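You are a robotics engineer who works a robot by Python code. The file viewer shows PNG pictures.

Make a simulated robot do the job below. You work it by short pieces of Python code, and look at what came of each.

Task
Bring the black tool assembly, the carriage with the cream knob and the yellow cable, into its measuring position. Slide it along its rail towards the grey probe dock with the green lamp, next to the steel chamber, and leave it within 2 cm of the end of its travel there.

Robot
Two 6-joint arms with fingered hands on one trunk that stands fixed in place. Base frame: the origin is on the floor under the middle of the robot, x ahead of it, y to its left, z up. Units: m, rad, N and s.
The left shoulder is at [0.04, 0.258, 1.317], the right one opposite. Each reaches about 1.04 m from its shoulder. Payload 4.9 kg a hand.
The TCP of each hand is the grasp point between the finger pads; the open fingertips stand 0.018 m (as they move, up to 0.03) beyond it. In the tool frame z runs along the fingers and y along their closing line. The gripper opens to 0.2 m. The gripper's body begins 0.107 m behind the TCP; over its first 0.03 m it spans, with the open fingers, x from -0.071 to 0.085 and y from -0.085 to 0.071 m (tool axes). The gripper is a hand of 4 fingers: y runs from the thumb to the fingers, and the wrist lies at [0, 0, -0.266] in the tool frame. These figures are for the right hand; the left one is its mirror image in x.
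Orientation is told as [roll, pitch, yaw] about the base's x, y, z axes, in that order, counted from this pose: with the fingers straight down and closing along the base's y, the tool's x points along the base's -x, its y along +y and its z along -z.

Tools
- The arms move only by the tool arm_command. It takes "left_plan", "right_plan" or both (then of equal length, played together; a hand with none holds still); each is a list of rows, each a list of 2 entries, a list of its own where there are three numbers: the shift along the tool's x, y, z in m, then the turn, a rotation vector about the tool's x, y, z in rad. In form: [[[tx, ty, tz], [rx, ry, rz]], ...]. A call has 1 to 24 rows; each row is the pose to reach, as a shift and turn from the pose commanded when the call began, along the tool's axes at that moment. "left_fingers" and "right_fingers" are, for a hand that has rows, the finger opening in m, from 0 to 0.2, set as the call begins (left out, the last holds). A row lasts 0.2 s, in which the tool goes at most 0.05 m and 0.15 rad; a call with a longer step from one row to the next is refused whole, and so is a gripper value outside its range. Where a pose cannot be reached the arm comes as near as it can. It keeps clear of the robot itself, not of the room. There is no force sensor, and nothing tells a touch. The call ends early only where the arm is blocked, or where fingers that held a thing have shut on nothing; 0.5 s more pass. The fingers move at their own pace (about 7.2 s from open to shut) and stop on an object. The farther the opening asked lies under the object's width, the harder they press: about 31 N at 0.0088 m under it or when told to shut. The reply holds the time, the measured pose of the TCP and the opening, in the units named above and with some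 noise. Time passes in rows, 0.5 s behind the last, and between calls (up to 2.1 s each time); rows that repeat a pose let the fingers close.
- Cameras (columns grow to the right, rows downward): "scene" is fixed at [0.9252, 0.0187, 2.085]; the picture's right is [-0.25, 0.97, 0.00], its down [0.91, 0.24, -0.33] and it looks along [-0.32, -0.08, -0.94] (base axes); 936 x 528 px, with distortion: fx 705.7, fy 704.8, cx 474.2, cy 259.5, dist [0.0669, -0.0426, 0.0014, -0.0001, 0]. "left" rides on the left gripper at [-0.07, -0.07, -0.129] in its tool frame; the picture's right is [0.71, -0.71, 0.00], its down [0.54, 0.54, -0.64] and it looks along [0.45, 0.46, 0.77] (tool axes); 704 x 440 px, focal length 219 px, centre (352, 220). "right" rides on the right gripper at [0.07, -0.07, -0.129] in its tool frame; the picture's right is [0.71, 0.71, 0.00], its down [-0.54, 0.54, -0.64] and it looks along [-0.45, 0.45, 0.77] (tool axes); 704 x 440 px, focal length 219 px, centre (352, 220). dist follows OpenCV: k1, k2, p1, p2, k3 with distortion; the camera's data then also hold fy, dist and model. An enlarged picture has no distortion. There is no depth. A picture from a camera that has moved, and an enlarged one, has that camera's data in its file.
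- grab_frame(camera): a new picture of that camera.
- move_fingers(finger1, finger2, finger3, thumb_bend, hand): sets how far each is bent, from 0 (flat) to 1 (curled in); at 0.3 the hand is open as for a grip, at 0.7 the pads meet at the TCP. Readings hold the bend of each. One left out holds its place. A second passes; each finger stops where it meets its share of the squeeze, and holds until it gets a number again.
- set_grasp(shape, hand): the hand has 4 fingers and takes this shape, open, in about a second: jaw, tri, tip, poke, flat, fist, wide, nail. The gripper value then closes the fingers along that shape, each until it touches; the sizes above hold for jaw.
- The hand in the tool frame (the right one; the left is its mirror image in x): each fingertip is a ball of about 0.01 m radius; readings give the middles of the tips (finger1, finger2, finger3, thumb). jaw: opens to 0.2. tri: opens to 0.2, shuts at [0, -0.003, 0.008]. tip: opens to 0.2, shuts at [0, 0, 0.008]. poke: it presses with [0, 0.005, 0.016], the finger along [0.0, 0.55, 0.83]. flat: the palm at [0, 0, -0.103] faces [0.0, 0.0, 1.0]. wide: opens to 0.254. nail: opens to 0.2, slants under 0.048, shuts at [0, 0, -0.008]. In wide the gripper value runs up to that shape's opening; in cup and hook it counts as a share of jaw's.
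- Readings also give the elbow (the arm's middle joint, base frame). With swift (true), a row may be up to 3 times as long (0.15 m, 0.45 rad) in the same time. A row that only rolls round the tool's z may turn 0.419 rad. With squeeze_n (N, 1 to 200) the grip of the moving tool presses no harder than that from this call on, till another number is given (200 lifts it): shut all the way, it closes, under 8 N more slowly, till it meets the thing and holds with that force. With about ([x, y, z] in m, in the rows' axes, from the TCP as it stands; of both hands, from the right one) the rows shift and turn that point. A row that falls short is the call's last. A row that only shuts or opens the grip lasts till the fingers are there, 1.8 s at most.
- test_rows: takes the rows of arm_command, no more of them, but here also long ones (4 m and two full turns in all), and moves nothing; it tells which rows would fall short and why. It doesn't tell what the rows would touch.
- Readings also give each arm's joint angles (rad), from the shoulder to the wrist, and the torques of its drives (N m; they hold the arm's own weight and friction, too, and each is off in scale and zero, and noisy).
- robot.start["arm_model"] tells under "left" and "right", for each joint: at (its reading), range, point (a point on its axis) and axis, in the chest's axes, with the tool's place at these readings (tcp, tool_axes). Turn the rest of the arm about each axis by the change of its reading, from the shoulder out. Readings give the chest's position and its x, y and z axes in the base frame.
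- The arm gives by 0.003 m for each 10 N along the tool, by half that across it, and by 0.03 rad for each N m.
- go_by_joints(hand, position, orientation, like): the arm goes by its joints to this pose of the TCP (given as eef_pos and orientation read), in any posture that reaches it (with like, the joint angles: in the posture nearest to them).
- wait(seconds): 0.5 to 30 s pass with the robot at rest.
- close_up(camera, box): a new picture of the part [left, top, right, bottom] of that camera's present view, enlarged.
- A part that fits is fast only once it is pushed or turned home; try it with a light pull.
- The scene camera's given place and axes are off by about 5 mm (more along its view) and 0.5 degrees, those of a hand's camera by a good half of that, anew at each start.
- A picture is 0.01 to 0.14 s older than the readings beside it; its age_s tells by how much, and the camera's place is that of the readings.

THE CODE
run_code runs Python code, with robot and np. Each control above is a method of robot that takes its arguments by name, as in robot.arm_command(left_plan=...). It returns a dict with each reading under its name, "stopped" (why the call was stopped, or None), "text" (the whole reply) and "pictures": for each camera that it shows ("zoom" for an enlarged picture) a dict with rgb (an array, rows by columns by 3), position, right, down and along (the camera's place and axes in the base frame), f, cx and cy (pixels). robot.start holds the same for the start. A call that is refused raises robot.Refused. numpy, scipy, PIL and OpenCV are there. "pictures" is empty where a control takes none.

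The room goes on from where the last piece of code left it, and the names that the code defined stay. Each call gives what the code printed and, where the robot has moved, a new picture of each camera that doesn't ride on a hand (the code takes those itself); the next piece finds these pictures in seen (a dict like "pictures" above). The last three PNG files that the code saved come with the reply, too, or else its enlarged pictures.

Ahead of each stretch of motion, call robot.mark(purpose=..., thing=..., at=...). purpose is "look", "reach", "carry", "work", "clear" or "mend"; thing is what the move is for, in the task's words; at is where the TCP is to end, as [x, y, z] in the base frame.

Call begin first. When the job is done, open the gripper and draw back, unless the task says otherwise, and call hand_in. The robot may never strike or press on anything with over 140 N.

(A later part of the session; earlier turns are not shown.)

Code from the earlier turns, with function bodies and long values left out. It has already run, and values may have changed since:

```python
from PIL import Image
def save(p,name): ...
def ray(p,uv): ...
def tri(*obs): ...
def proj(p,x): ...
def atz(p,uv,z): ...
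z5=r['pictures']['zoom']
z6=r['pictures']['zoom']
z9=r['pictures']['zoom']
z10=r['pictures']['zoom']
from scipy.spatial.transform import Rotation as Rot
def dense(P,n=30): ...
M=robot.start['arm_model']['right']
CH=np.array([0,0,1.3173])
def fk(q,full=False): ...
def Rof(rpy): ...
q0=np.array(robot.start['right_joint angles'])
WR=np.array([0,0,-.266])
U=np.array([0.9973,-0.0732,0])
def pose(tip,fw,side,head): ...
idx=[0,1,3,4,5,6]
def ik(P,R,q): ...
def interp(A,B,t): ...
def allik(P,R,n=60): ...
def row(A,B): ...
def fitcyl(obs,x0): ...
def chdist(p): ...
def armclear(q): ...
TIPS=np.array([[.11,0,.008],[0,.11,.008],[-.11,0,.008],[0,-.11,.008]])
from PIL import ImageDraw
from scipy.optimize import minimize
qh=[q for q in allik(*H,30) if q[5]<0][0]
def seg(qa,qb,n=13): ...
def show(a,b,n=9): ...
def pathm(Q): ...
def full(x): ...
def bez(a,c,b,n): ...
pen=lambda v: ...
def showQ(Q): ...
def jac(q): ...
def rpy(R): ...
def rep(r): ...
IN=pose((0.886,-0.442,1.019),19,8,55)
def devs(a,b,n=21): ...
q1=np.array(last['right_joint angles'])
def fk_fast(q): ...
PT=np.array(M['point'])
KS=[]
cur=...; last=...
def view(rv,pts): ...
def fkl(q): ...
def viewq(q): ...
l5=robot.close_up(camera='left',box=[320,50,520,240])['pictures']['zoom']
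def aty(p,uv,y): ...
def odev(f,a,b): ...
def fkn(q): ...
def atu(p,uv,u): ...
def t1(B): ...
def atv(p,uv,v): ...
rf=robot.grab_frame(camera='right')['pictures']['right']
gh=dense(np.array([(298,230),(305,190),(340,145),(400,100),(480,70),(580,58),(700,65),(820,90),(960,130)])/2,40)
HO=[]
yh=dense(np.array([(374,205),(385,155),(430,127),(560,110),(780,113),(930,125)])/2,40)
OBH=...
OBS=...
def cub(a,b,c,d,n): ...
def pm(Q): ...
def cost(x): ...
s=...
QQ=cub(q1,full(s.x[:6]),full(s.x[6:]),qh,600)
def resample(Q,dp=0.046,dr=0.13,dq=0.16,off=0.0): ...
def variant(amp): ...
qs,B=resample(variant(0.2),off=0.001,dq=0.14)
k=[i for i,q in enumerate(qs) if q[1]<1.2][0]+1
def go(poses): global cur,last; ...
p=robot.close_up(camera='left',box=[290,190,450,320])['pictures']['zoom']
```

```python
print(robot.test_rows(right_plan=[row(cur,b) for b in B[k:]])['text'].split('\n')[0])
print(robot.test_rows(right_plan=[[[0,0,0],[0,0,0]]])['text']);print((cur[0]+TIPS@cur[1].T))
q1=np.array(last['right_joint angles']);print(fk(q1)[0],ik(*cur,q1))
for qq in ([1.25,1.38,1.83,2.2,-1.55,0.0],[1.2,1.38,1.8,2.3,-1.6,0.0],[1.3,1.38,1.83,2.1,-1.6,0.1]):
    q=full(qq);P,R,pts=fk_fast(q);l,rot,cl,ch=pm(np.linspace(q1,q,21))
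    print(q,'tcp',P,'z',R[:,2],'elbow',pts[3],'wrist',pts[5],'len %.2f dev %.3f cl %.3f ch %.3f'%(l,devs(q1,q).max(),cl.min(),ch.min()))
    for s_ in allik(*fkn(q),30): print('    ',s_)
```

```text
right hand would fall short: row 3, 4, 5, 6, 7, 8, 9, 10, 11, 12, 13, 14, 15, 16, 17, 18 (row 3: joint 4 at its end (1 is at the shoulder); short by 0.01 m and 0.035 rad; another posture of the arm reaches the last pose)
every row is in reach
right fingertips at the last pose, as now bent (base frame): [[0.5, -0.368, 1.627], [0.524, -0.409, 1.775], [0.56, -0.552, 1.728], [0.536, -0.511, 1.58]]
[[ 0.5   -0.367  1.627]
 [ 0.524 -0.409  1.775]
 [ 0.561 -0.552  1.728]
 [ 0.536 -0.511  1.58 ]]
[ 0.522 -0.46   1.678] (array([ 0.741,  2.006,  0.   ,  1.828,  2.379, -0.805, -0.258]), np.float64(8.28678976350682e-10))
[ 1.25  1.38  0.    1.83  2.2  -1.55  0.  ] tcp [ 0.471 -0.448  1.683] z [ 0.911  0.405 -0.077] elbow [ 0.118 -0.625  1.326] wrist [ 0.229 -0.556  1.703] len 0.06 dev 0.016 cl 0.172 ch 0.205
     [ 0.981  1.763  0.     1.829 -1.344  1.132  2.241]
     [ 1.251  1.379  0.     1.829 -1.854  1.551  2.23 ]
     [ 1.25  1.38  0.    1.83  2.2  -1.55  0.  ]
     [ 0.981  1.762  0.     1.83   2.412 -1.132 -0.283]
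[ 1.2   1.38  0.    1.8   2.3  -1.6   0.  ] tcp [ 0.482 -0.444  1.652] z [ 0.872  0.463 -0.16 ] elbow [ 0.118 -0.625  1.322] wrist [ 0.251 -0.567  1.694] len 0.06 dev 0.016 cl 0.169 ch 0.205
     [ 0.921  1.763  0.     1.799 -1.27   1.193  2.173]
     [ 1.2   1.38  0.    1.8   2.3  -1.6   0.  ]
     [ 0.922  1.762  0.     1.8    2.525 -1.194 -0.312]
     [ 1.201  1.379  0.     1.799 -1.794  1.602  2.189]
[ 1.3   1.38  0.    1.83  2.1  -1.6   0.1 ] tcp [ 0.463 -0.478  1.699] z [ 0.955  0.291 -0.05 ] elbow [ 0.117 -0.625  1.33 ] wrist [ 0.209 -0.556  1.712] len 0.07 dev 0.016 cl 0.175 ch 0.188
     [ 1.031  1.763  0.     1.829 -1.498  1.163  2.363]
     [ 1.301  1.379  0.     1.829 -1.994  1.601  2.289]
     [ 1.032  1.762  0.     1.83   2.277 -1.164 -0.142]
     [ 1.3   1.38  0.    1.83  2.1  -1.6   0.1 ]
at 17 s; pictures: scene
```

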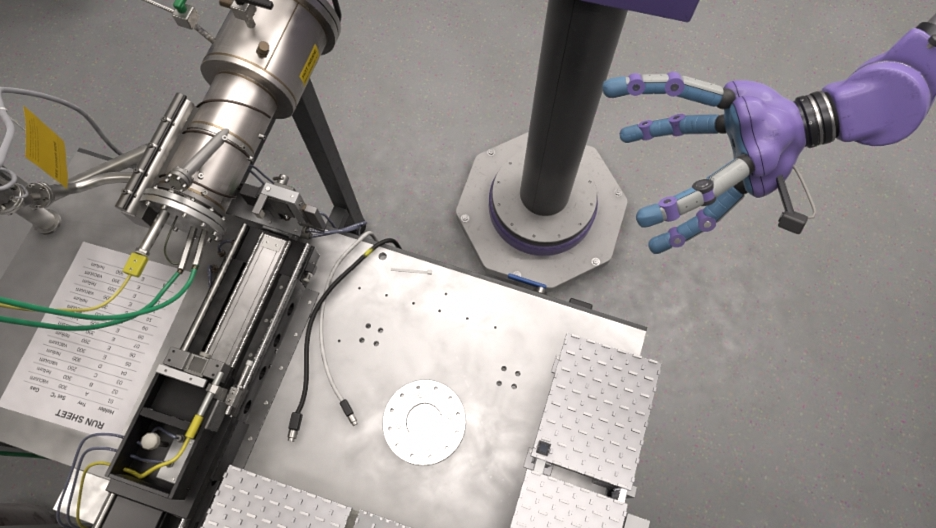

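```python
for qq in ([1.78,0.48,1.7,1.9,-2.5,0.2],[1.28,1.36,1.82,2.2,-1.6,0.0]):
    q=full(qq);l,rot,cl,ch=pm(np.linspace(q1,q,31));dv=devs(q1,q).max();print(q,l,dv,cl.min(),ch.min())
    if cl.min()<0.15 or ch.min()<0.1: continue
    Pm,Rm=fkn(q)
    try:
        r=robot.go_by_joints(hand='right',position=list(map(float,Pm)),orientation=rpy(Rm),like=list(map(float,q)))
        cur=(Pm,Rm);print('went',q);rep(r);last=r;break
    except robot.Refused as e: print('refused',e)
p=robot.close_up(camera='left',box=[290,190,450,320])['pictures']['zoom'];Image.fromarray(p['rgb']).rotate(90,expand=True).save('c1.png')
```

```text
[ 1.78  0.48  0.    1.7   1.9  -2.5   0.2 ] 0.24117706146723764 0.09520234395856655 0.15634437047071698 0.19350171482613396
refused it found no way there; nothing moved
[ 1.28  1.36  0.    1.82  2.2  -1.6   0.  ] 0.06675936854499948 0.01726692709725365 0.17172589859774876 0.2043432161911046
refused it found no way there; nothing moved
at 17 s; pictures: scene, c1.png
```

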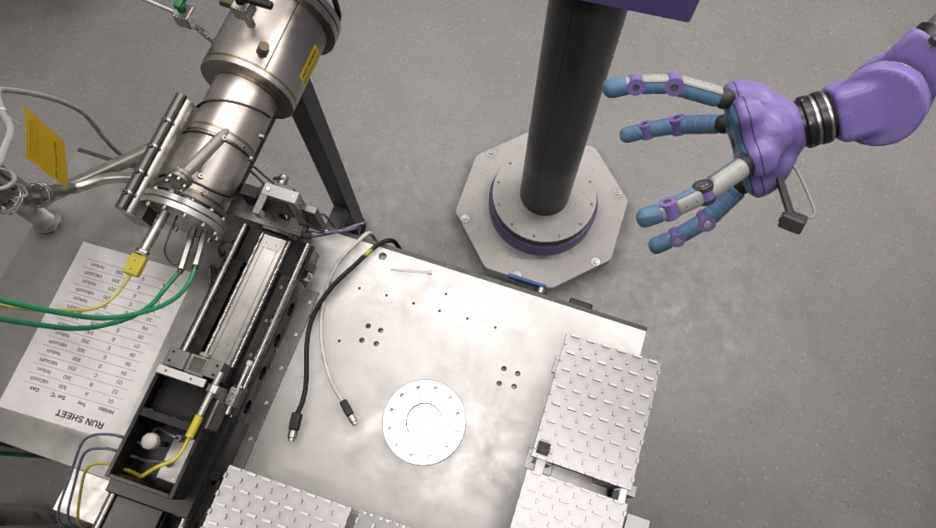

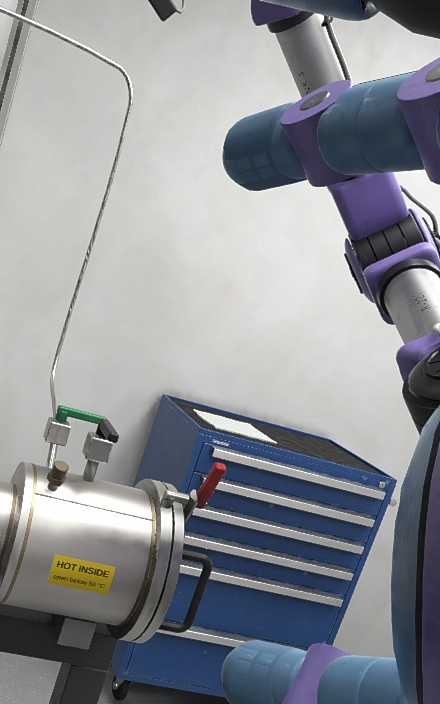

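```python
import itertools,time
AX=np.array([np.array(a)/max(np.linalg.norm(a),1e-9) for a in M['axis']]);TA=Rot.from_matrix(np.array(M['tool_axes']).T).as_matrix()
def fkb(Q):
    n=len(Q);R=np.tile(np.eye(3),(n,1,1));t=np.zeros((n,3));ps=[];az=[]
    for j,i in enumerate(idx):
        ps.append(R@PT[i]+t+CH);az.append(R@AX[i])
        a=(Q[:,j]-M['at'][i])[:,None,None];K=KS[i];Ri=np.eye(3)+np.sin(a)*K+(1-np.cos(a))*(K@K)
        t=np.einsum('nij,nj->ni',R,PT[i]-Ri@PT[i])+t;R=R@Ri
    P=R@np.array(M['tcp'])+t+CH
    J=np.stack([np.concatenate([np.cross(a,P-p),a],1) for p,a in zip(ps,az)],2)
    return P,R@TA,J
MOD=np.array(list(itertools.product((0.005,0.01,0.02,0.04,0.08),(2,5,12,30),(0.25,0.5,1.0),(0,0.0005),(0,0.002,0.01))))
def simulate(qs0,start,poses,MOD):
    Q=np.tile(qs0[idx],(len(MOD),1));W=np.ones((len(MOD),6));W[:,3:]=MOD[:,2:3];prev=start;worst=np.zeros(len(MOD));hist=[]
    for b in list(poses)+[poses[-1]]*2:
        rv=Rot.from_matrix(b[1]@prev[1].T).as_rotvec()
        for s_ in (0.5,1):
            Pt=prev[0]+(b[0]-prev[0])*s_;Rt=Rot.from_rotvec(rv*s_).as_matrix()@prev[1];Qs=Q.copy()
            for it in range(30):
                P,R,J=fkb(Q);E=Rt@R.transpose(0,2,1)
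                e=np.c_[Pt-P,0.5*np.c_[E[:,2,1]-E[:,1,2],E[:,0,2]-E[:,2,0],E[:,1,0]-E[:,0,1]]]*W;J=J*W[:,:,None]
                Jp=J.transpose(0,2,1)@np.linalg.inv(J@J.transpose(0,2,1)+(MOD[:,0]**2)[:,None,None]*np.eye(6))
                d=(Jp@e[:,:,None]+(np.eye(6)-Jp@J)@((q0[idx]-Q)*MOD[:,4:5])[:,:,None])[:,:,0]
                act=(it<MOD[:,1])&(np.linalg.norm(e,axis=1)>MOD[:,3])
                d*=np.minimum(1,0.15/np.maximum(np.abs(d).max(1),1e-9))[:,None];Q=Q+d*act[:,None]
            hist.append(Q.copy())
        worst=np.maximum(worst,np.linalg.norm(fkb(Q)[0]-b[0],axis=1));prev=b
    return Q,worst,np.array(hist)
t0=time.time()
Qf,w,h=simulate(QQ[0],fkn(QQ[0]),B[:k],MOD)
keep=(Qf[:,1]>1.95)&(Qf[:,1]<2.03)&(w<0.006);print(time.time()-t0,len(MOD),'crossed',(Qf[:,1]<1.57).sum(),'like the real one',keep.sum())
for j in range(5): print({float(v):int((MOD[keep,j]==v).sum()) for v in np.unique(MOD[:,j])})
MK=MOD[keep]
from scipy.interpolate import PchipInterpolator
qc0=ik(*cur,q1)[0]
def design(top,low,d6=0.15):
    W=[qc0,full([top,1.72,1.85,2.0,-1.75-d6,0.2]),full([low,1.42,1.82,2.05,-1.75,0.12]),full([1.42,1.0,1.70,2.0,-2.0,0.2]),full([1.57,0.69,1.39,1.95,-2.38,0.18]),full([1.474,0.404,1.034,1.489,-2.275,-0.097]),qh]
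    s_=np.r_[0,np.cumsum(np.linalg.norm(np.diff(W,axis=0),axis=1)**0.5)];return PchipInterpolator(s_,W)(np.linspace(0,s_[-1],500))
for top,low in [(1.2,1.15),(1.35,1.15),(1.5,1.15),(1.65,1.15)]:
    for off in (0,0.0015,0.003):
        qs2,B2=resample(design(top,low),off=off,dq=0.12);kk=[i for i,q in enumerate(qs2) if q[1]<1.25][0]+1
        Qf,w,h=simulate(qc0,cur,B2[:kk],MK);print(top,low,off,kk,len(B2),'crossed %.2f'%(Qf[:,1]<1.57).mean())
```

```text
1.066244125366211 360 crossed 36 like the real one 306
{0.005: 48, 0.01: 63, 0.02: 69, 0.04: 72, 0.08: 54}
{2.0: 66, 5.0: 81, 12.0: 81, 30.0: 78}
{0.25: 102, 0.5: 102, 1.0: 102}
{0.0: 147, 0.0005: 159}
{0.0: 78, 0.002: 114, 0.01: 114}
1.2 1.15 0 16 35 crossed 0.66
1.2 1.15 0.0015 16 35 crossed 0.71
1.2 1.15 0.003 16 35 crossed 0.72
1.35 1.15 0 17 36 crossed 0.69
1.35 1.15 0.0015 17 36 crossed 0.71
1.35 1.15 0.003 17 36 crossed 0.69
1.5 1.15 0 19 38 crossed 0.66
1.5 1.15 0.0015 19 38 crossed 0.68
1.5 1.15 0.003 19 38 crossed 0.71
1.65 1.15 0 22 41 crossed 0.62
1.65 1.15 0.0015 22 41 crossed 0.65
1.65 1.15 0.003 22 41 crossed 0.66
at 17 s; pictures: none, as the robot has not moved
```

```python
def tab(ok):
    for j in range(5): print('   ',{float(v):round(float(ok[MK[:,j]==v].mean()),2) for v in np.unique(MK[:,j])})
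qs2,B2=resample(design(1.35,1.15),off=0.0015,dq=0.12);Qf,w,h=simulate(qc0,cur,B2[:17],MK);tab(Qf[:,1]<1.57)
def design2(top,low,a,b_,d6):
    W=[qc0,full([top,a,1.85,2.0,-1.75-d6,0.2]),full([low,b_,1.82,2.05,-1.75,0.12]),full([1.42,1.0,1.70,2.0,-2.0,0.2]),full([1.57,0.69,1.39,1.95,-2.38,0.18]),full([1.474,0.404,1.034,1.489,-2.275,-0.097]),qh]
    s_=np.r_[0,np.cumsum(np.linalg.norm(np.diff(W,axis=0),axis=1)**0.5)];return PchipInterpolator(s_,W)(np.linspace(0,s_[-1],400))
out=[]
for top,low,a,b_,d6,off,dq in itertools.product((1.35,1.55),(1.15,),(1.6,),(1.5,1.42),(0.15,0.5),(0.001,0.003),(0.2,)):
    qs2,B2=resample(design2(top,low,a,b_,d6),off=off,dq=dq);kk=[i for i,q in enumerate(qs2) if q[1]<1.25][0]+1
    Qf,w,h=simulate(qc0,cur,B2[:kk],MK);ok=Qf[:,1]<1.57;out.append((ok.mean(),ok))
    print(top,low,a,b_,d6,off,dq,kk,len(B2),'crossed %.2f'%ok.mean(),robot.test_rows(right_plan=[row(cur,b) for b in B2[:kk]+B2[kk::3]+[B2[-1]]])['text'].split('\n')[0][:60])
tab(max(out,key=lambda o:o[0])[1])
```

```text
{0.005: 0.81, 0.01: 0.81, 0.02: 0.7, 0.04: 0.71, 0.08: 0.5}
    {2.0: 1.0, 5.0: 0.7, 12.0: 0.67, 30.0: 0.5}
    {0.25: 0.71, 0.5: 0.71, 1.0: 0.71}
    {0.0: 0.59, 0.0005: 0.81}
    {0.0: 1.0, 0.002: 0.84, 0.01: 0.37}
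1.35 1.15 1.6 1.5 0.15 0.001 0.2 11 28 crossed 0.67 every row is in reach
1.35 1.15 1.6 1.5 0.15 0.003 0.2 11 28 crossed 0.70 every row is in reach
1.35 1.15 1.6 1.5 0.5 0.001 0.2 14 31 crossed 0.71 every row is in reach
1.35 1.15 1.6 1.5 0.5 0.003 0.2 14 31 crossed 0.72 every row is in reach
1.35 1.15 1.6 1.42 0.15 0.001 0.2 11 28 crossed 0.69 every row is in reach
1.35 1.15 1.6 1.42 0.15 0.003 0.2 11 28 crossed 0.70 every row is in reach
1.35 1.15 1.6 1.42 0.5 0.001 0.2 14 31 crossed 0.67 every row is in reach
1.35 1.15 1.6 1.42 0.5 0.003 0.2 14 31 crossed 0.72 every row is in reach
1.55 1.15 1.6 1.5 0.15 0.001 0.2 14 31 crossed 0.64 every row is in reach
1.55 1.15 1.6 1.5 0.15 0.003 0.2 14 31 crossed 0.66 every row is in reach
1.55 1.15 1.6 1.5 0.5 0.001 0.2 16 33 crossed 0.70 every row is in reach
1.55 1.15 1.6 1.5 0.5 0.003 0.2 16 33 crossed 0.72 right hand would fall short: row 9 (row 9: the arm can't tak
1.55 1.15 1.6 1.42 0.15 0.001 0.2 15 32 crossed 0.60 every row is in reach
1.55 1.15 1.6 1.42 0.15 0.003 0.2 15 32 crossed 0.61 every row is in reach
1.55 1.15 1.6 1.42 0.5 0.001 0.2 16 33 crossed 0.68 every row is in reach
1.55 1.15 1.6 1.42 0.5 0.003 0.2 16 33 crossed 0.71 right hand would fall short: row 9 (row 9: the arm can't tak
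    {0.005: 0.81, 0.01: 0.84, 0.02: 0.7, 0.04: 0.71, 0.08: 0.56}
    {2.0: 1.0, 5.0: 0.7, 12.0: 0.7, 30.0: 0.53}
    {0.25: 0.72, 0.5: 0.73, 1.0: 0.73}
    {0.0: 0.63, 0.0005: 0.81}
    {0.0: 1.0, 0.002: 0.89, 0.01: 0.37}
at 17 s; pictures: scene
```

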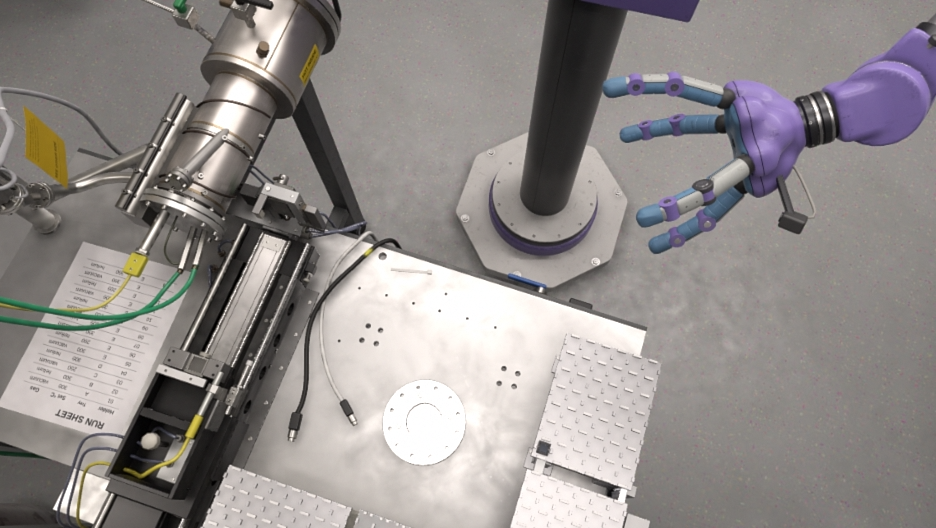

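```python
QD=design2(1.42,1.17,1.6,1.45,0.4);print([np.round(np.min(v),3) for v in pm(QD[::8])])
it=int(np.argmin(np.abs(QD[:,1]-1.6)))
qsA,BA=resample(QD[:it+1],off=0.002,dq=0.2);print(len(BA),qsA[-1],BA[-1][0])
r=go(BA)
p=robot.close_up(camera='left',box=[290,190,450,320])['pictures']['zoom'];Image.fromarray(p['rgb']).rotate(90,expand=True).save('c1.png')
```

```text
[np.float64(1.244), np.float64(2.469), np.float64(0.154), np.float64(0.03)]
8 [ 1.42  1.6   0.    1.85  2.   -2.15  0.2 ] [ 0.336 -0.653  1.683]
stopped None t 19.3
  eef_pos [0.3367, -0.6514, 1.685]
  orientation [1.261, -0.845, -1.719]
  finger_gap 0.1999
  bend [0.3, 0.3, 0.3, 0.3]
  fingertips [[0.1091, 0.0, 0.0066], [0.0, 0.1098, 0.0074], [-0.1085, -0.0001, 0.0076], [-0.0001, -0.1104, 0.0071]]
  joint angles [1.377, 1.656, 0.0, 1.845, 1.991, -2.061, 0.161]
  joint torques [1.7, 2.86, -0.1, -3.09, -0.42, 0.96, 0.09]
  elbow [0.0154, -0.6313, 1.3562]
  thumb at [0.2982, -0.7269, 1.6139]
  aim [0.3359, -0.6528, 1.6829] [ 1.253 -0.843 -1.715]
at 19 s; pictures: scene, c1.png
```

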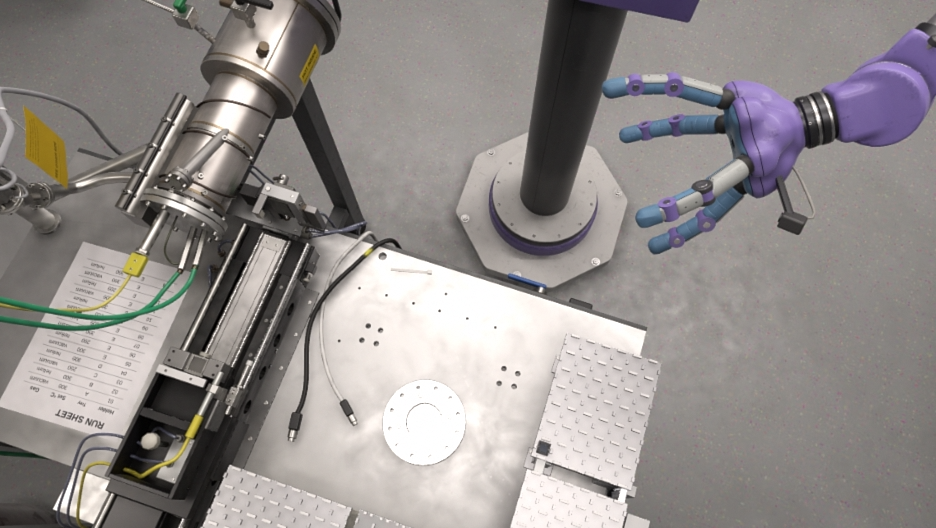

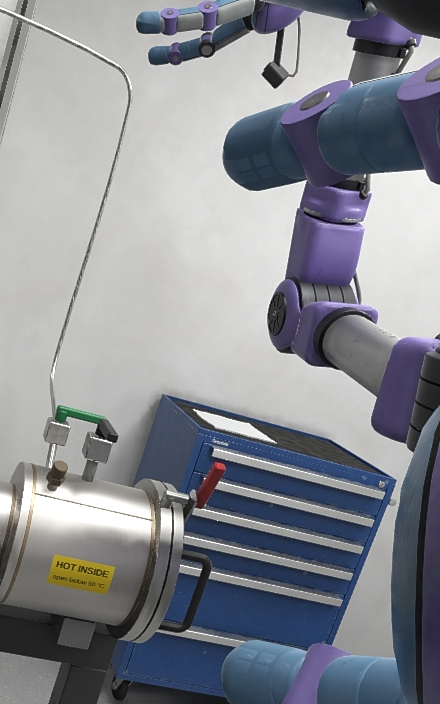

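```python
rg=robot.grab_frame(camera='right')['pictures']['right'];print({k:v for k,v in rg.items() if k!='rgb'})
im=Image.fromarray(rg['rgb']);dr=ImageDraw.Draw(im)
for v_,c in ((-0.68,'red'),(-0.74,'yellow'),(-0.80,'cyan')):
    for u,v in np.linspace((868,800),(1033,443),8):
        x=atv(l5,(u/2,v/2),v_)
        if (x-rg['position'])@rg['along']>0.02:
            u,v=proj(rg,x);dr.ellipse([u-2,v-2,u+2,v+2],fill=c)
im.save('c1.png')
startA=B[k-1]
MOD2=np.array(list(itertools.product((0.005,0.01,0.02,0.03,0.05,0.08),(2,5,12,30),(0.25,0.5,1.0),(0,0.0005,0.001),(0,0.001,0.003,0.01,0.03))))
Qf,w,h=simulate(QQ[0],fkn(QQ[0]),B[:k],MOD2);keep=(Qf[:,1]>1.95)&(Qf[:,1]<2.03)&(w<0.006)
Qa,w,h=simulate(qc0,startA,BA,MOD2);keep&=(Qa[:,1]>1.63)&(Qa[:,1]<1.675);print(keep.sum())
for j in range(5): print({float(v):int((MOD2[keep,j]==v).sum()) for v in np.unique(MOD2[:,j])})
MK=MOD2[keep]
qn=np.array(last['right_joint angles']);print(fk_fast(qn)[0],'wrist fk',fk_fast(qn)[2][5].round(4).tolist(),'wrist aim',(cur[0]+cur[1]@WR).round(4).tolist(),'wrist meas',(np.array(last['right_eef_pos'])+Rof(last['right_orientation'])@WR).round(4).tolist())
for dy in (0,0.002,0.004,0.006,0.01,0.02):
    print(dy,robot.test_rows(right_plan=[row(cur,(cur[0]-[0,dy,0],cur[1]))])['text'].split('\n')[0][:170])
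```

```text
{'position': array([ 0.198, -0.604,  1.615]), 'right': array([ 0.359,  0.93 , -0.082]), 'down': array([-0.417,  0.238,  0.877]), 'along': array([ 0.835, -0.28 ,  0.473]), 'f': 218.9, 'cx': 352.0, 'cy': 220.0, 'age_s': 0.044}
331
{0.005: 4, 0.01: 92, 0.02: 80, 0.03: 72, 0.05: 58, 0.08: 25}
{2.0: 78, 5.0: 86, 12.0: 84, 30.0: 83}
{0.25: 116, 0.5: 103, 1.0: 112}
{0.0: 74, 0.0005: 74, 0.001: 183}
{0.0: 75, 0.001: 83, 0.003: 77, 0.01: 56, 0.03: 40}
[ 0.338 -0.652  1.685] wrist fk [0.0969, -0.5541, 1.7388] wrist aim [0.0948, -0.555, 1.7381] wrist meas [0.0951, -0.554, 1.7388]
0 every row is in reach
0.002 every row is in reach
0.004 every row is in reach
0.006 every row is in reach
0.01 every row is in reach
0.02 right hand would fall short: row 1 (row 1: the arm can't take that pose from this posture; short by 0.006 m and 0.0 rad; no clear posture reaches the last pose from here;
at 19 s; pictures: scene, c1.png
```

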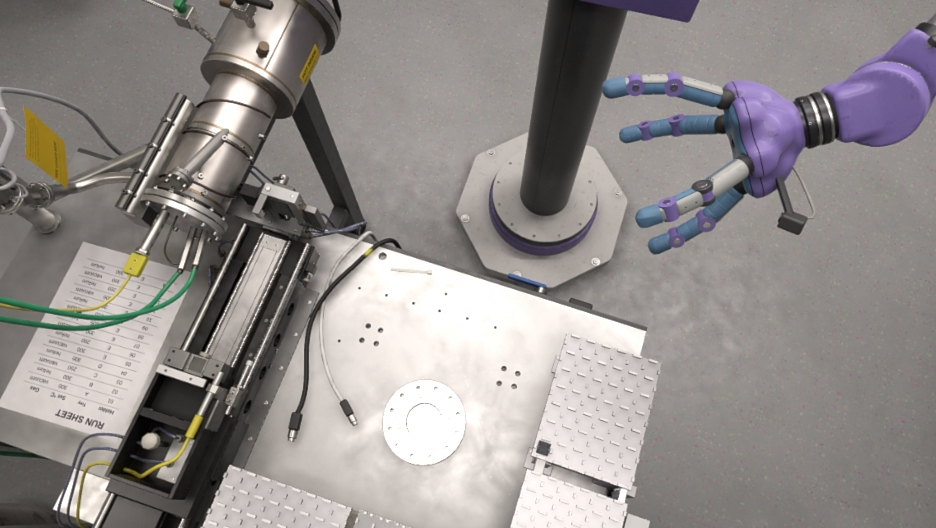

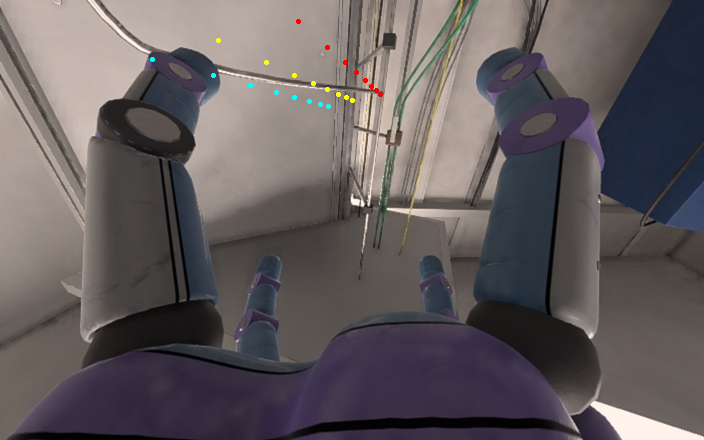

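```python
gl=dense([(300,382),(395,411),(415,413),(434,400),(516.5,221.5)],150);GL=[]
for uv in [(100,12),(130,42),(235,73),(280,80),(330,87),(370,91)]:
    t=min((tri((l5,q),(rg,uv)) for q in gl),key=lambda t:t[1][0]);GL.append(t[0]);print(t)
hl=dense([(462,2),(430,48),(405,90),(395,125),(385,190)],40)
for uv in [(85,3),(125,85)]: print('hose',min((tri((rg,q),(rf,uv)) for q in hl),key=lambda t:t[1][0]))
hl=dense([(460,2),(430,130),(402,252)],60)
for uv in [(127,3),(225,125)]: print('yellow',min((tri((rg,q),(rf,uv)) for q in hl),key=lambda t:t[1][0]))
OBH=np.vstack([OBH[:-6],np.linspace([0.30,-0.80,1.57],[0.52,-0.78,1.6],6),np.linspace([0.52,-0.78,1.6],[0.68,-0.72,1.6],5)])
def resample(Q,dp=0.046,dr=0.13,dq=0.16,off=0.0,err=0.0):
    F=[fk_fast(q) for q in Q]
    c=np.r_[0,np.cumsum([max(np.linalg.norm(F[i+1][0]-F[i][0])/dp,np.linalg.norm(F[i+1][1]-F[i][1])/1.414/dr,np.abs((Q[i+1]-Q[i])*[1.4,1.4,0,1.2,1,1,1]).max()/dq) for i in range(len(Q)-1)])]
    n=int(np.ceil(c[-1]));qs=[np.array([np.interp(t,c,Q[:,j]) for j in range(7)]) for t in np.linspace(0,c[-1],n+1)[1:]]
    out=[]
    for q in qs:
        P,R=fkn(q);pts=fk_fast(q)[2];f=pts[3]-pts[5];f/=np.linalg.norm(f)
        out.append((P+f*(err+off*np.exp(-((q[1]-np.pi/2)/0.3)**2)),R))
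    return qs,out
qt=qsA[-1]
def design3(low,b_,q5,q6):
    W=[qt,full([low,b_,1.85,q5,q6,0.12]),full([1.42,1.02,1.68,2.08,-2.0,0.18]),full([1.57,0.69,1.39,1.95,-2.38,0.16]),full([1.474,0.404,1.034,1.489,-2.275,-0.097]),qh]
    s_=np.r_[0,np.cumsum(np.linalg.norm(np.diff(W,axis=0),axis=1)**0.5)];return PchipInterpolator(s_,W)(np.linspace(0,s_[-1],400))
for low,b_,q5,q6 in [(1.15,1.48,2.25,-1.7),(1.15,1.40,2.25,-1.7),(1.1,1.45,2.3,-1.55)]:
    QD=design3(low,b_,q5,q6);print(low,b_,[np.round(np.min(v),3) for v in pm(QD[::6])])
    for off in (0.0015,0.0025):
        rs=[]
        for err in (-0.001,0,0.0005):
            qs2,B2=resample(QD,off=off,dq=0.2,err=err);kk=[i for i,q in enumerate(qs2) if q[1]<1.25][0]+1
            Qf,w,h=simulate(qn,cur,B2[:kk],MK);ok=Qf[:,1]<1.57;rs.append((round(ok.mean(),2),round(ok[MK[:,4]==0].mean(),2)))
        qs2,B2=resample(QD,off=off,dq=0.2)
        print('  ',off,kk,len(B2),np.array(rs).tolist(),robot.test_rows(right_plan=[row(cur,b) for b in B2[:kk]+B2[kk::3]+[B2[-1]]])['text'].split('\n')[0][:130])
```

```text
(array([ 0.31 , -0.822,  1.578]), [0.0, 0.0])
(array([ 0.325, -0.827,  1.59 ]), [0.0, 0.0])
(array([ 0.402, -0.812,  1.599]), [0.0, 0.0])
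(array([ 0.456, -0.798,  1.599]), [0.0, 0.0])
(array([ 0.54 , -0.773,  1.598]), [0.0001, 0.0001])
(array([ 0.629, -0.738,  1.595]), [0.0, 0.0])
hose (array([ 0.871, -0.679,  1.495]), [0.0001, 0.0001])
hose (array([ 0.852, -0.713,  1.574]), [0.0002, 0.0002])
yellow (array([ 0.868, -0.632,  1.512]), [0.0, 0.0])
yellow (array([ 0.859, -0.631,  1.679]), [0.0007, 0.0007])
1.15 1.48 [np.float64(0.996), np.float64(1.755), np.float64(0.156), np.float64(0.085)]
   0.0015 8 24 [[0.81, 1.0], [0.79, 1.0], [0.82, 1.0]] every row is in reach
   0.0025 8 24 [[0.79, 1.0], [0.82, 1.0], [0.8, 1.0]] right hand would fall short: row 3, 5 (row 3: the arm can't take that pose from this posture; short by 0.011 m and 0.035 rad; anot
1.15 1.4 [np.float64(1.027), np.float64(1.814), np.float64(0.156), np.float64(0.085)]
   0.0015 8 25 [[0.78, 1.0], [0.82, 1.0], [0.83, 1.0]] every row is in reach
   0.0025 8 25 [[0.82, 1.0], [0.83, 1.0], [0.85, 1.0]] every row is in reach
1.1 1.45 [np.float64(1.035), np.float64(1.97), np.float64(0.157), np.float64(0.085)]
   0.0015 9 26 [[0.86, 1.0], [0.92, 1.0], [0.92, 1.0]] every row is in reach
   0.0025 9 26 [[0.91, 1.0], [0.94, 1.0], [0.89, 1.0]] right hand would fall short: row 3, 5 (row 3: the arm can't take that pose from this posture; short by 0.01 m and 0.035 rad; anoth
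at 19 s; pictures: scene
```

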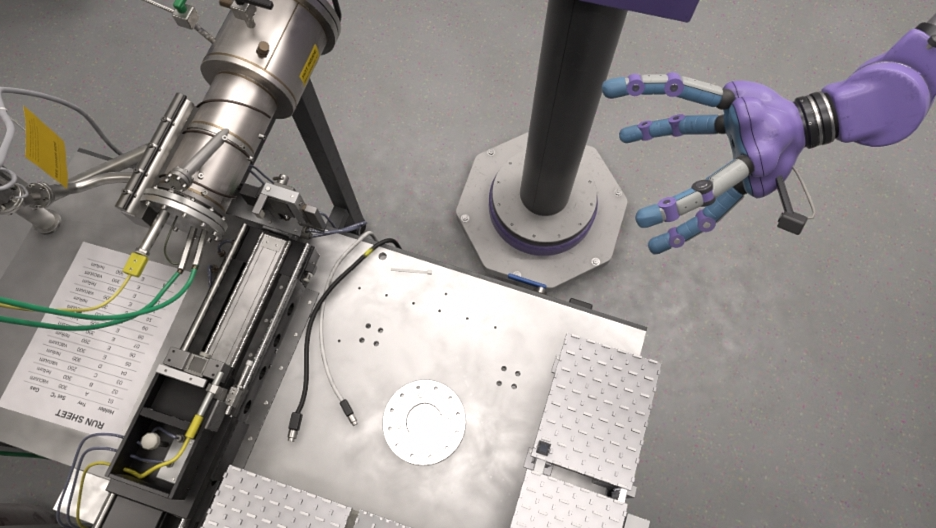

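```python
def lerp(A,B_,t): return A[0]+(B_[0]-A[0])*t,Rot.from_rotvec(Rot.from_matrix(B_[1]@A[1].T).as_rotvec()*t).as_matrix()@A[1]
def sub(poses,n):
    out=[];prev=cur
    for b in poses: out+=[lerp(prev,b,(i+1)/n) for i in range(n)];prev=b
    return out
TAIL=[fkn(full([1.42,1.02,1.68,2.08,-2.0,0.18])),fkn(full([1.7,0.45,1.5,1.8,-2.38,0.16]))]
def verdict(poses,n):
    S=sub(poses,n)
    if len(S)>22: S=S[:21]+[S[-1]]
    t=robot.test_rows(right_plan=[row(cur,b) for b in S+TAIL])['text'].split('\n')[0]
    if t.startswith('every'): return 'Y'
    rows_=t.split('row ')[1].split(' (')[0]
    return '.' if str(len(S)+2) in rows_.split(', ') else 's'
t0=time.time()
for low,b_,q5,q6 in [(1.15,1.40,2.25,-1.7),(1.1,1.45,2.3,-1.55)]:
    QD=design3(low,b_,q5,q6)
    for off in (-0.0005,0,0.0004,0.0008,0.0012,0.0016):
        qs2,B2=resample(QD,off=off,dq=0.2);kk=[i for i,q in enumerate(qs2) if q[1]<1.3][0]+1
        print(low,b_,off,kk,''.join(verdict(B2[:kk],n) for n in (1,2,3,4)))
print(time.time()-t0)
```

```text
1.15 1.4 -0.0005 8 .YYY
1.15 1.4 0 8 YYYY
1.15 1.4 0.0004 8 YYYY
1.15 1.4 0.0008 8 YYYY
1.15 1.4 0.0012 8 YYYY
1.15 1.4 0.0016 8 YYYs
1.1 1.45 -0.0005 9 YYYY
1.1 1.45 0 9 YYYY
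1.1 1.45 0.0004 9 YYYY
1.1 1.45 0.0008 9 YYYY
1.1 1.45 0.0012 9 YYYY
1.1 1.45 0.0016 9 YsYY
10.923085451126099
at 19 s; pictures: scene
```

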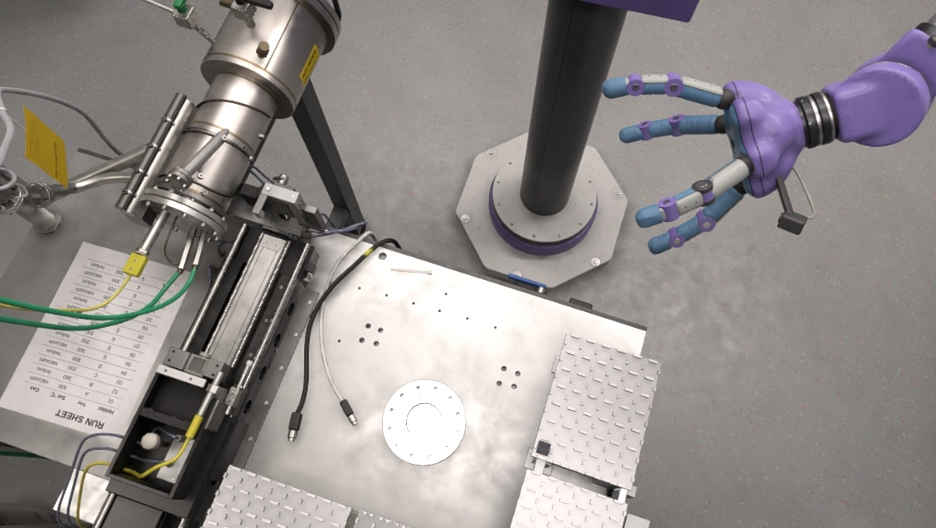

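```python
QD=design3(1.1,1.45,2.3,-1.55);qs2,B2=resample(QD,off=0.0008,dq=0.2);kk=[i for i,q in enumerate(qs2) if q[1]<1.3][0]+1
l,rot,cl,ch=pm(qs2);print(cl,ch,qs2[kk-1])
assert cl.min()>0.15 and ch.min()>0.08
r=go(B2[:kk])
p=robot.close_up(camera='left',box=[290,190,450,320])['pictures']['zoom'];Image.fromarray(p['rgb']).rotate(90,expand=True).save('c1.png')
```

```text
[0.205 0.204 0.201 0.198 0.193 0.187 0.176 0.159 0.16  0.16  0.159 0.17  0.175 0.176 0.176 0.177 0.177 0.178 0.179 0.18  0.18  0.181 0.18  0.18  0.179 0.179] [0.101 0.128 0.161 0.197 0.209 0.219 0.231 0.226 0.212 0.197 0.181 0.173 0.17  0.14  0.124 0.108 0.11  0.11  0.126 0.118 0.104 0.097 0.091 0.095 0.094 0.1  ] [ 1.302  1.177  0.     1.759  2.165 -1.815  0.164]
stopped None t 21.7
  eef_pos [0.5103, -0.4539, 1.6513]
  orientation [1.363, -0.469, -1.038]
  finger_gap 0.1999
  bend [0.3, 0.3, 0.3, 0.3]
  fingertips [[0.1091, 0.0, 0.0066], [0.0, 0.1098, 0.0074], [-0.1099, 0.0, 0.0071], [-0.0001, -0.1104, 0.0071]]
  joint angles [1.314, 1.169, 0.0, 1.752, 2.173, -1.838, 0.176]
  joint torques [17.61, 4.73, -0.35, -0.55, -0.02, 1.35, 0.14]
  elbow [0.1865, -0.5987, 1.3132]
  thumb at [0.5218, -0.5046, 1.5537]
  aim [0.5134, -0.4532, 1.6499] [ 1.367 -0.472 -1.039]
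at 22 s; pictures: scene, c1.png
```

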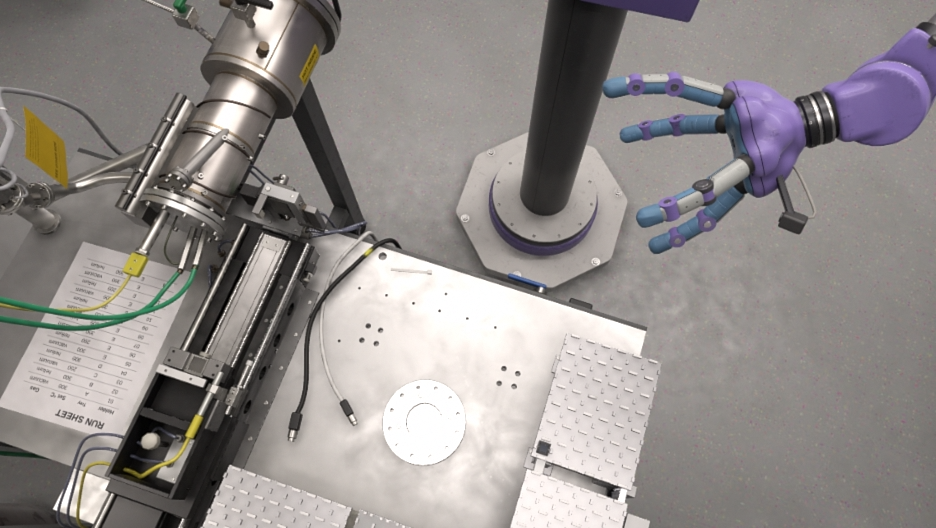

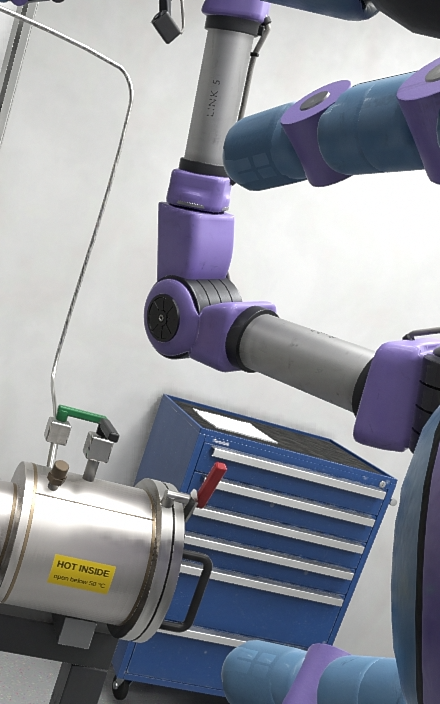

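```python
rest=B2[kk:-1]+[lerp(B2[-2],B2[-1],0.7),B2[-1]]
t=robot.test_rows(right_plan=[row(cur,b) for b in rest])['text'];print(len(rest),t)
assert t.startswith('every')
r=go(rest)
h0=robot.grab_frame(camera='right')['pictures']['right'];save(h0,'c1.png')
u,v=proj(h0,(0.885,-0.443,1.03));print(u,v)
h1=robot.close_up(camera='right',box=[int(max(0,u-120)),int(max(0,v-80)),int(u+120),int(v+80)])['pictures']['zoom'];Image.fromarray(h1['rgb']).resize((1408,880),Image.LANCZOS).save('c2.png')
h2=robot.close_up(camera='scene',box=[90,310,290,500])['pictures']['zoom'];save(h2,'c3.png')
```

```text
18 every row is in reach
right fingertips at the last pose, as now bent (base frame): [[0.825, -0.286, 1.109], [0.954, -0.266, 1.193], [0.982, -0.418, 1.183], [0.853, -0.438, 1.1]]
stopped None t 25.8
  eef_pos [0.8983, -0.3531, 1.154]
  orientation [0.468, -0.343, -0.697]
  finger_gap 0.1999
  bend [0.3, 0.3, 0.3, 0.3]
  fingertips [[0.1091, 0.0, 0.0066], [0.0, 0.1098, 0.0074], [-0.1088, -0.0004, 0.0082], [-0.0001, -0.1104, 0.0071]]
  joint angles [1.234, 0.202, 0.0, 0.799, 0.885, -1.831, -0.485]
  joint torques [45.46, 2.44, -0.3, 12.73, 0.53, 0.81, 0.15]
  elbow [0.3966, -0.3311, 1.2288]
  thumb at [0.8517, -0.4384, 1.1012]
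  aim [0.8993, -0.3531, 1.153] [ 0.464 -0.347 -0.699]
233.60456283915184 53.948324209082074
at 26 s; pictures: scene, c1.png, c2.png, c3.png
```

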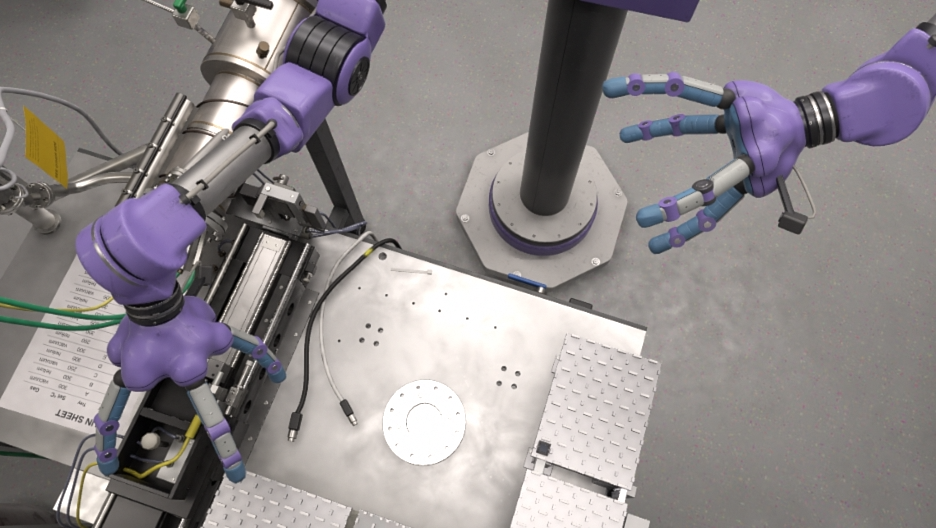

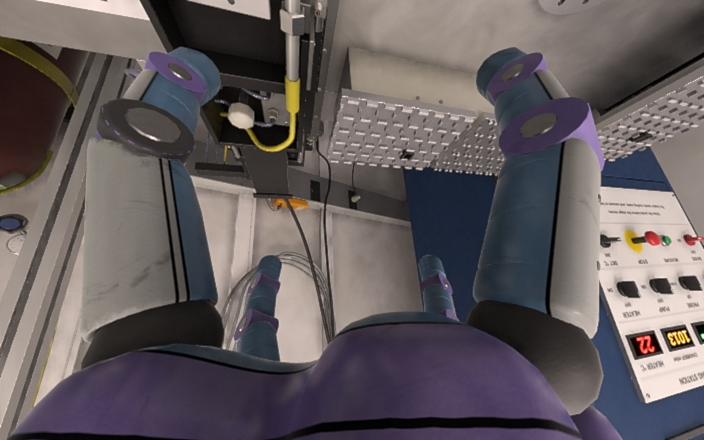

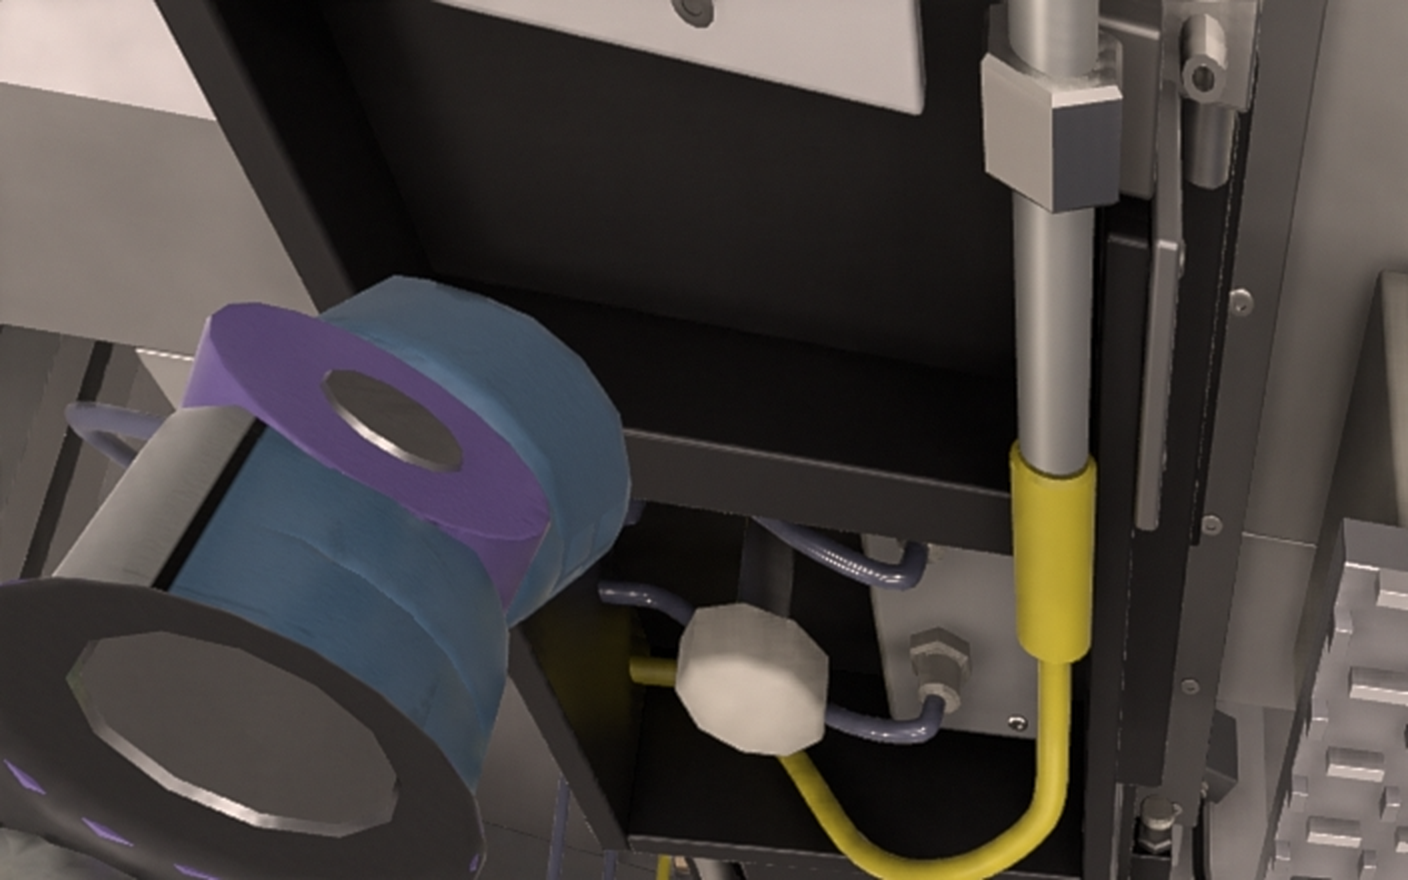

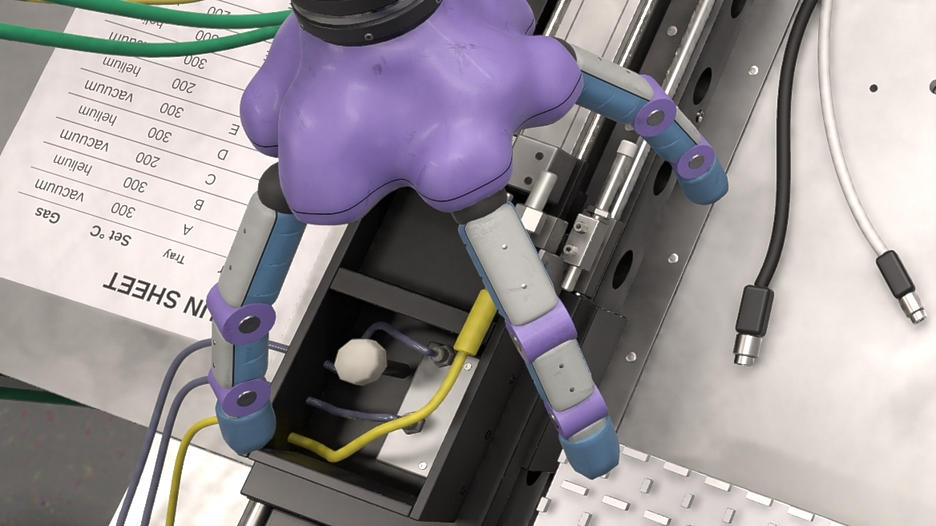

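```python
hh=lambda u,v:(h1,(u/2,v/2))
print('bar hole',tri(hh(692,8),(z6,(418,257))),tri(hh(692,8),(z10,(349,236))))
print('bar corner',tri(hh(920,113),(z6,(485,302))))
print('knob top',tri(hh(748,705),(z5,(400,222))))
print('yellow back',tri(hh(1054,648),(z5,(570,208))))
print('plate screw',tri(hh(1018,722),(z5,(503,389))))
zb=tri(hh(692,8),(z6,(418,257)))[0][2]
e=[atz(*hh(*uv),zb) for uv in [(450,3),(680,58),(920,113)]];print('bar rear edge',e,[round(x@U,4) for x in e])
e=[atz(*hh(*uv),zb-0.005) for uv in [(630,431),(1005,495)]];print('cross wall',e,[round(x@U,4) for x in e]);uc=np.mean([x@U for x in e])
print('floor at cross wall',[atu(*hh(*uv),uc) for uv in [(436,275),(700,323),(1005,376)]])
print('floor corner',tri(hh(436,275),(z6,(216,410))))
a=(np.asarray(h1['rgb'])/255.)**0.5*255; Image.fromarray(a.astype('uint8')).save('c1.png')
# wrist housing outline at heights
print('wrist bulge',[atz(seen['scene'],(78,250),h) for h in (1.35,1.38,1.41)])
qn=np.array(last['right_joint angles'])
for tip,fw,side,head in [((0.887,-0.442,1.021),19,8,55),((0.887,-0.442,1.021),19,11,55),((0.887,-0.442,1.021),18,11,55)]:
    b_=pose(tip,fw,side,head);print(ik(*b_,qn),robot.test_rows(right_plan=[row(cur,b_)])['text'])
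```

```text
bar hole (array([ 0.851, -0.434,  1.029]), [0.0002, 0.0002]) (array([ 0.844, -0.431,  1.04 ]), [0.0012, 0.0012])
bar corner (array([ 0.858, -0.412,  1.028]), [0.0003, 0.0003])
knob top (array([ 0.948, -0.453,  1.038]), [0.0008, 0.0008])
yellow back (array([ 0.929, -0.401,  1.037]), [0.0004, 0.0004])
plate screw (array([ 0.99 , -0.414,  1.001]), [0.0004, 0.0004])
bar rear edge [array([ 0.855, -0.46 ,  1.029]), array([ 0.856, -0.437,  1.029]), array([ 0.858, -0.412,  1.029])] [np.float64(0.886), np.float64(0.8859), np.float64(0.8855)]
cross wall [array([ 0.908, -0.461,  1.024]), array([ 0.912, -0.408,  1.024])] [np.float64(0.9398), np.float64(0.9395)]
floor at cross wall [array([ 0.906, -0.489,  1.001]), array([ 0.909, -0.454,  1.   ]), array([ 0.912, -0.409,  0.999])]
floor corner (array([ 0.905, -0.487,  1.002]), [0.0013, 0.0013])
wrist bulge [array([ 0.773, -0.475,  1.35 ]), array([ 0.779, -0.455,  1.38 ]), array([ 0.786, -0.434,  1.41 ])]
(array([ 1.324,  0.185,  0.   ,  0.421,  0.718, -1.463, -0.725]), np.float64(1.1973388273634492e-12)) every row is in reach
right fingertips at the last pose, as now bent (base frame): [[0.859, -0.29, 1.03], [0.988, -0.27, 1.114], [1.016, -0.422, 1.104], [0.887, -0.442, 1.021]]
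(array([ 1.315,  0.166,  0.   ,  0.434,  0.653, -1.458, -0.709]), np.float64(4.557664366696709e-13)) every row is in reach
right fingertips at the last pose, as now bent (base frame): [[0.86, -0.29, 1.023], [0.99, -0.266, 1.104], [1.016, -0.419, 1.103], [0.887, -0.442, 1.021]]
(array([ 1.38 ,  0.163,  0.   ,  0.313,  0.626, -1.41 , -0.736]), np.float64(1.4109163685739835e-08)) every row is in reach
right fingertips at the last pose, as now bent (base frame): [[0.861, -0.289, 1.023], [0.991, -0.267, 1.103], [1.018, -0.419, 1.1], [0.887, -0.442, 1.021]]
at 26 s; pictures: scene, c1.png
```

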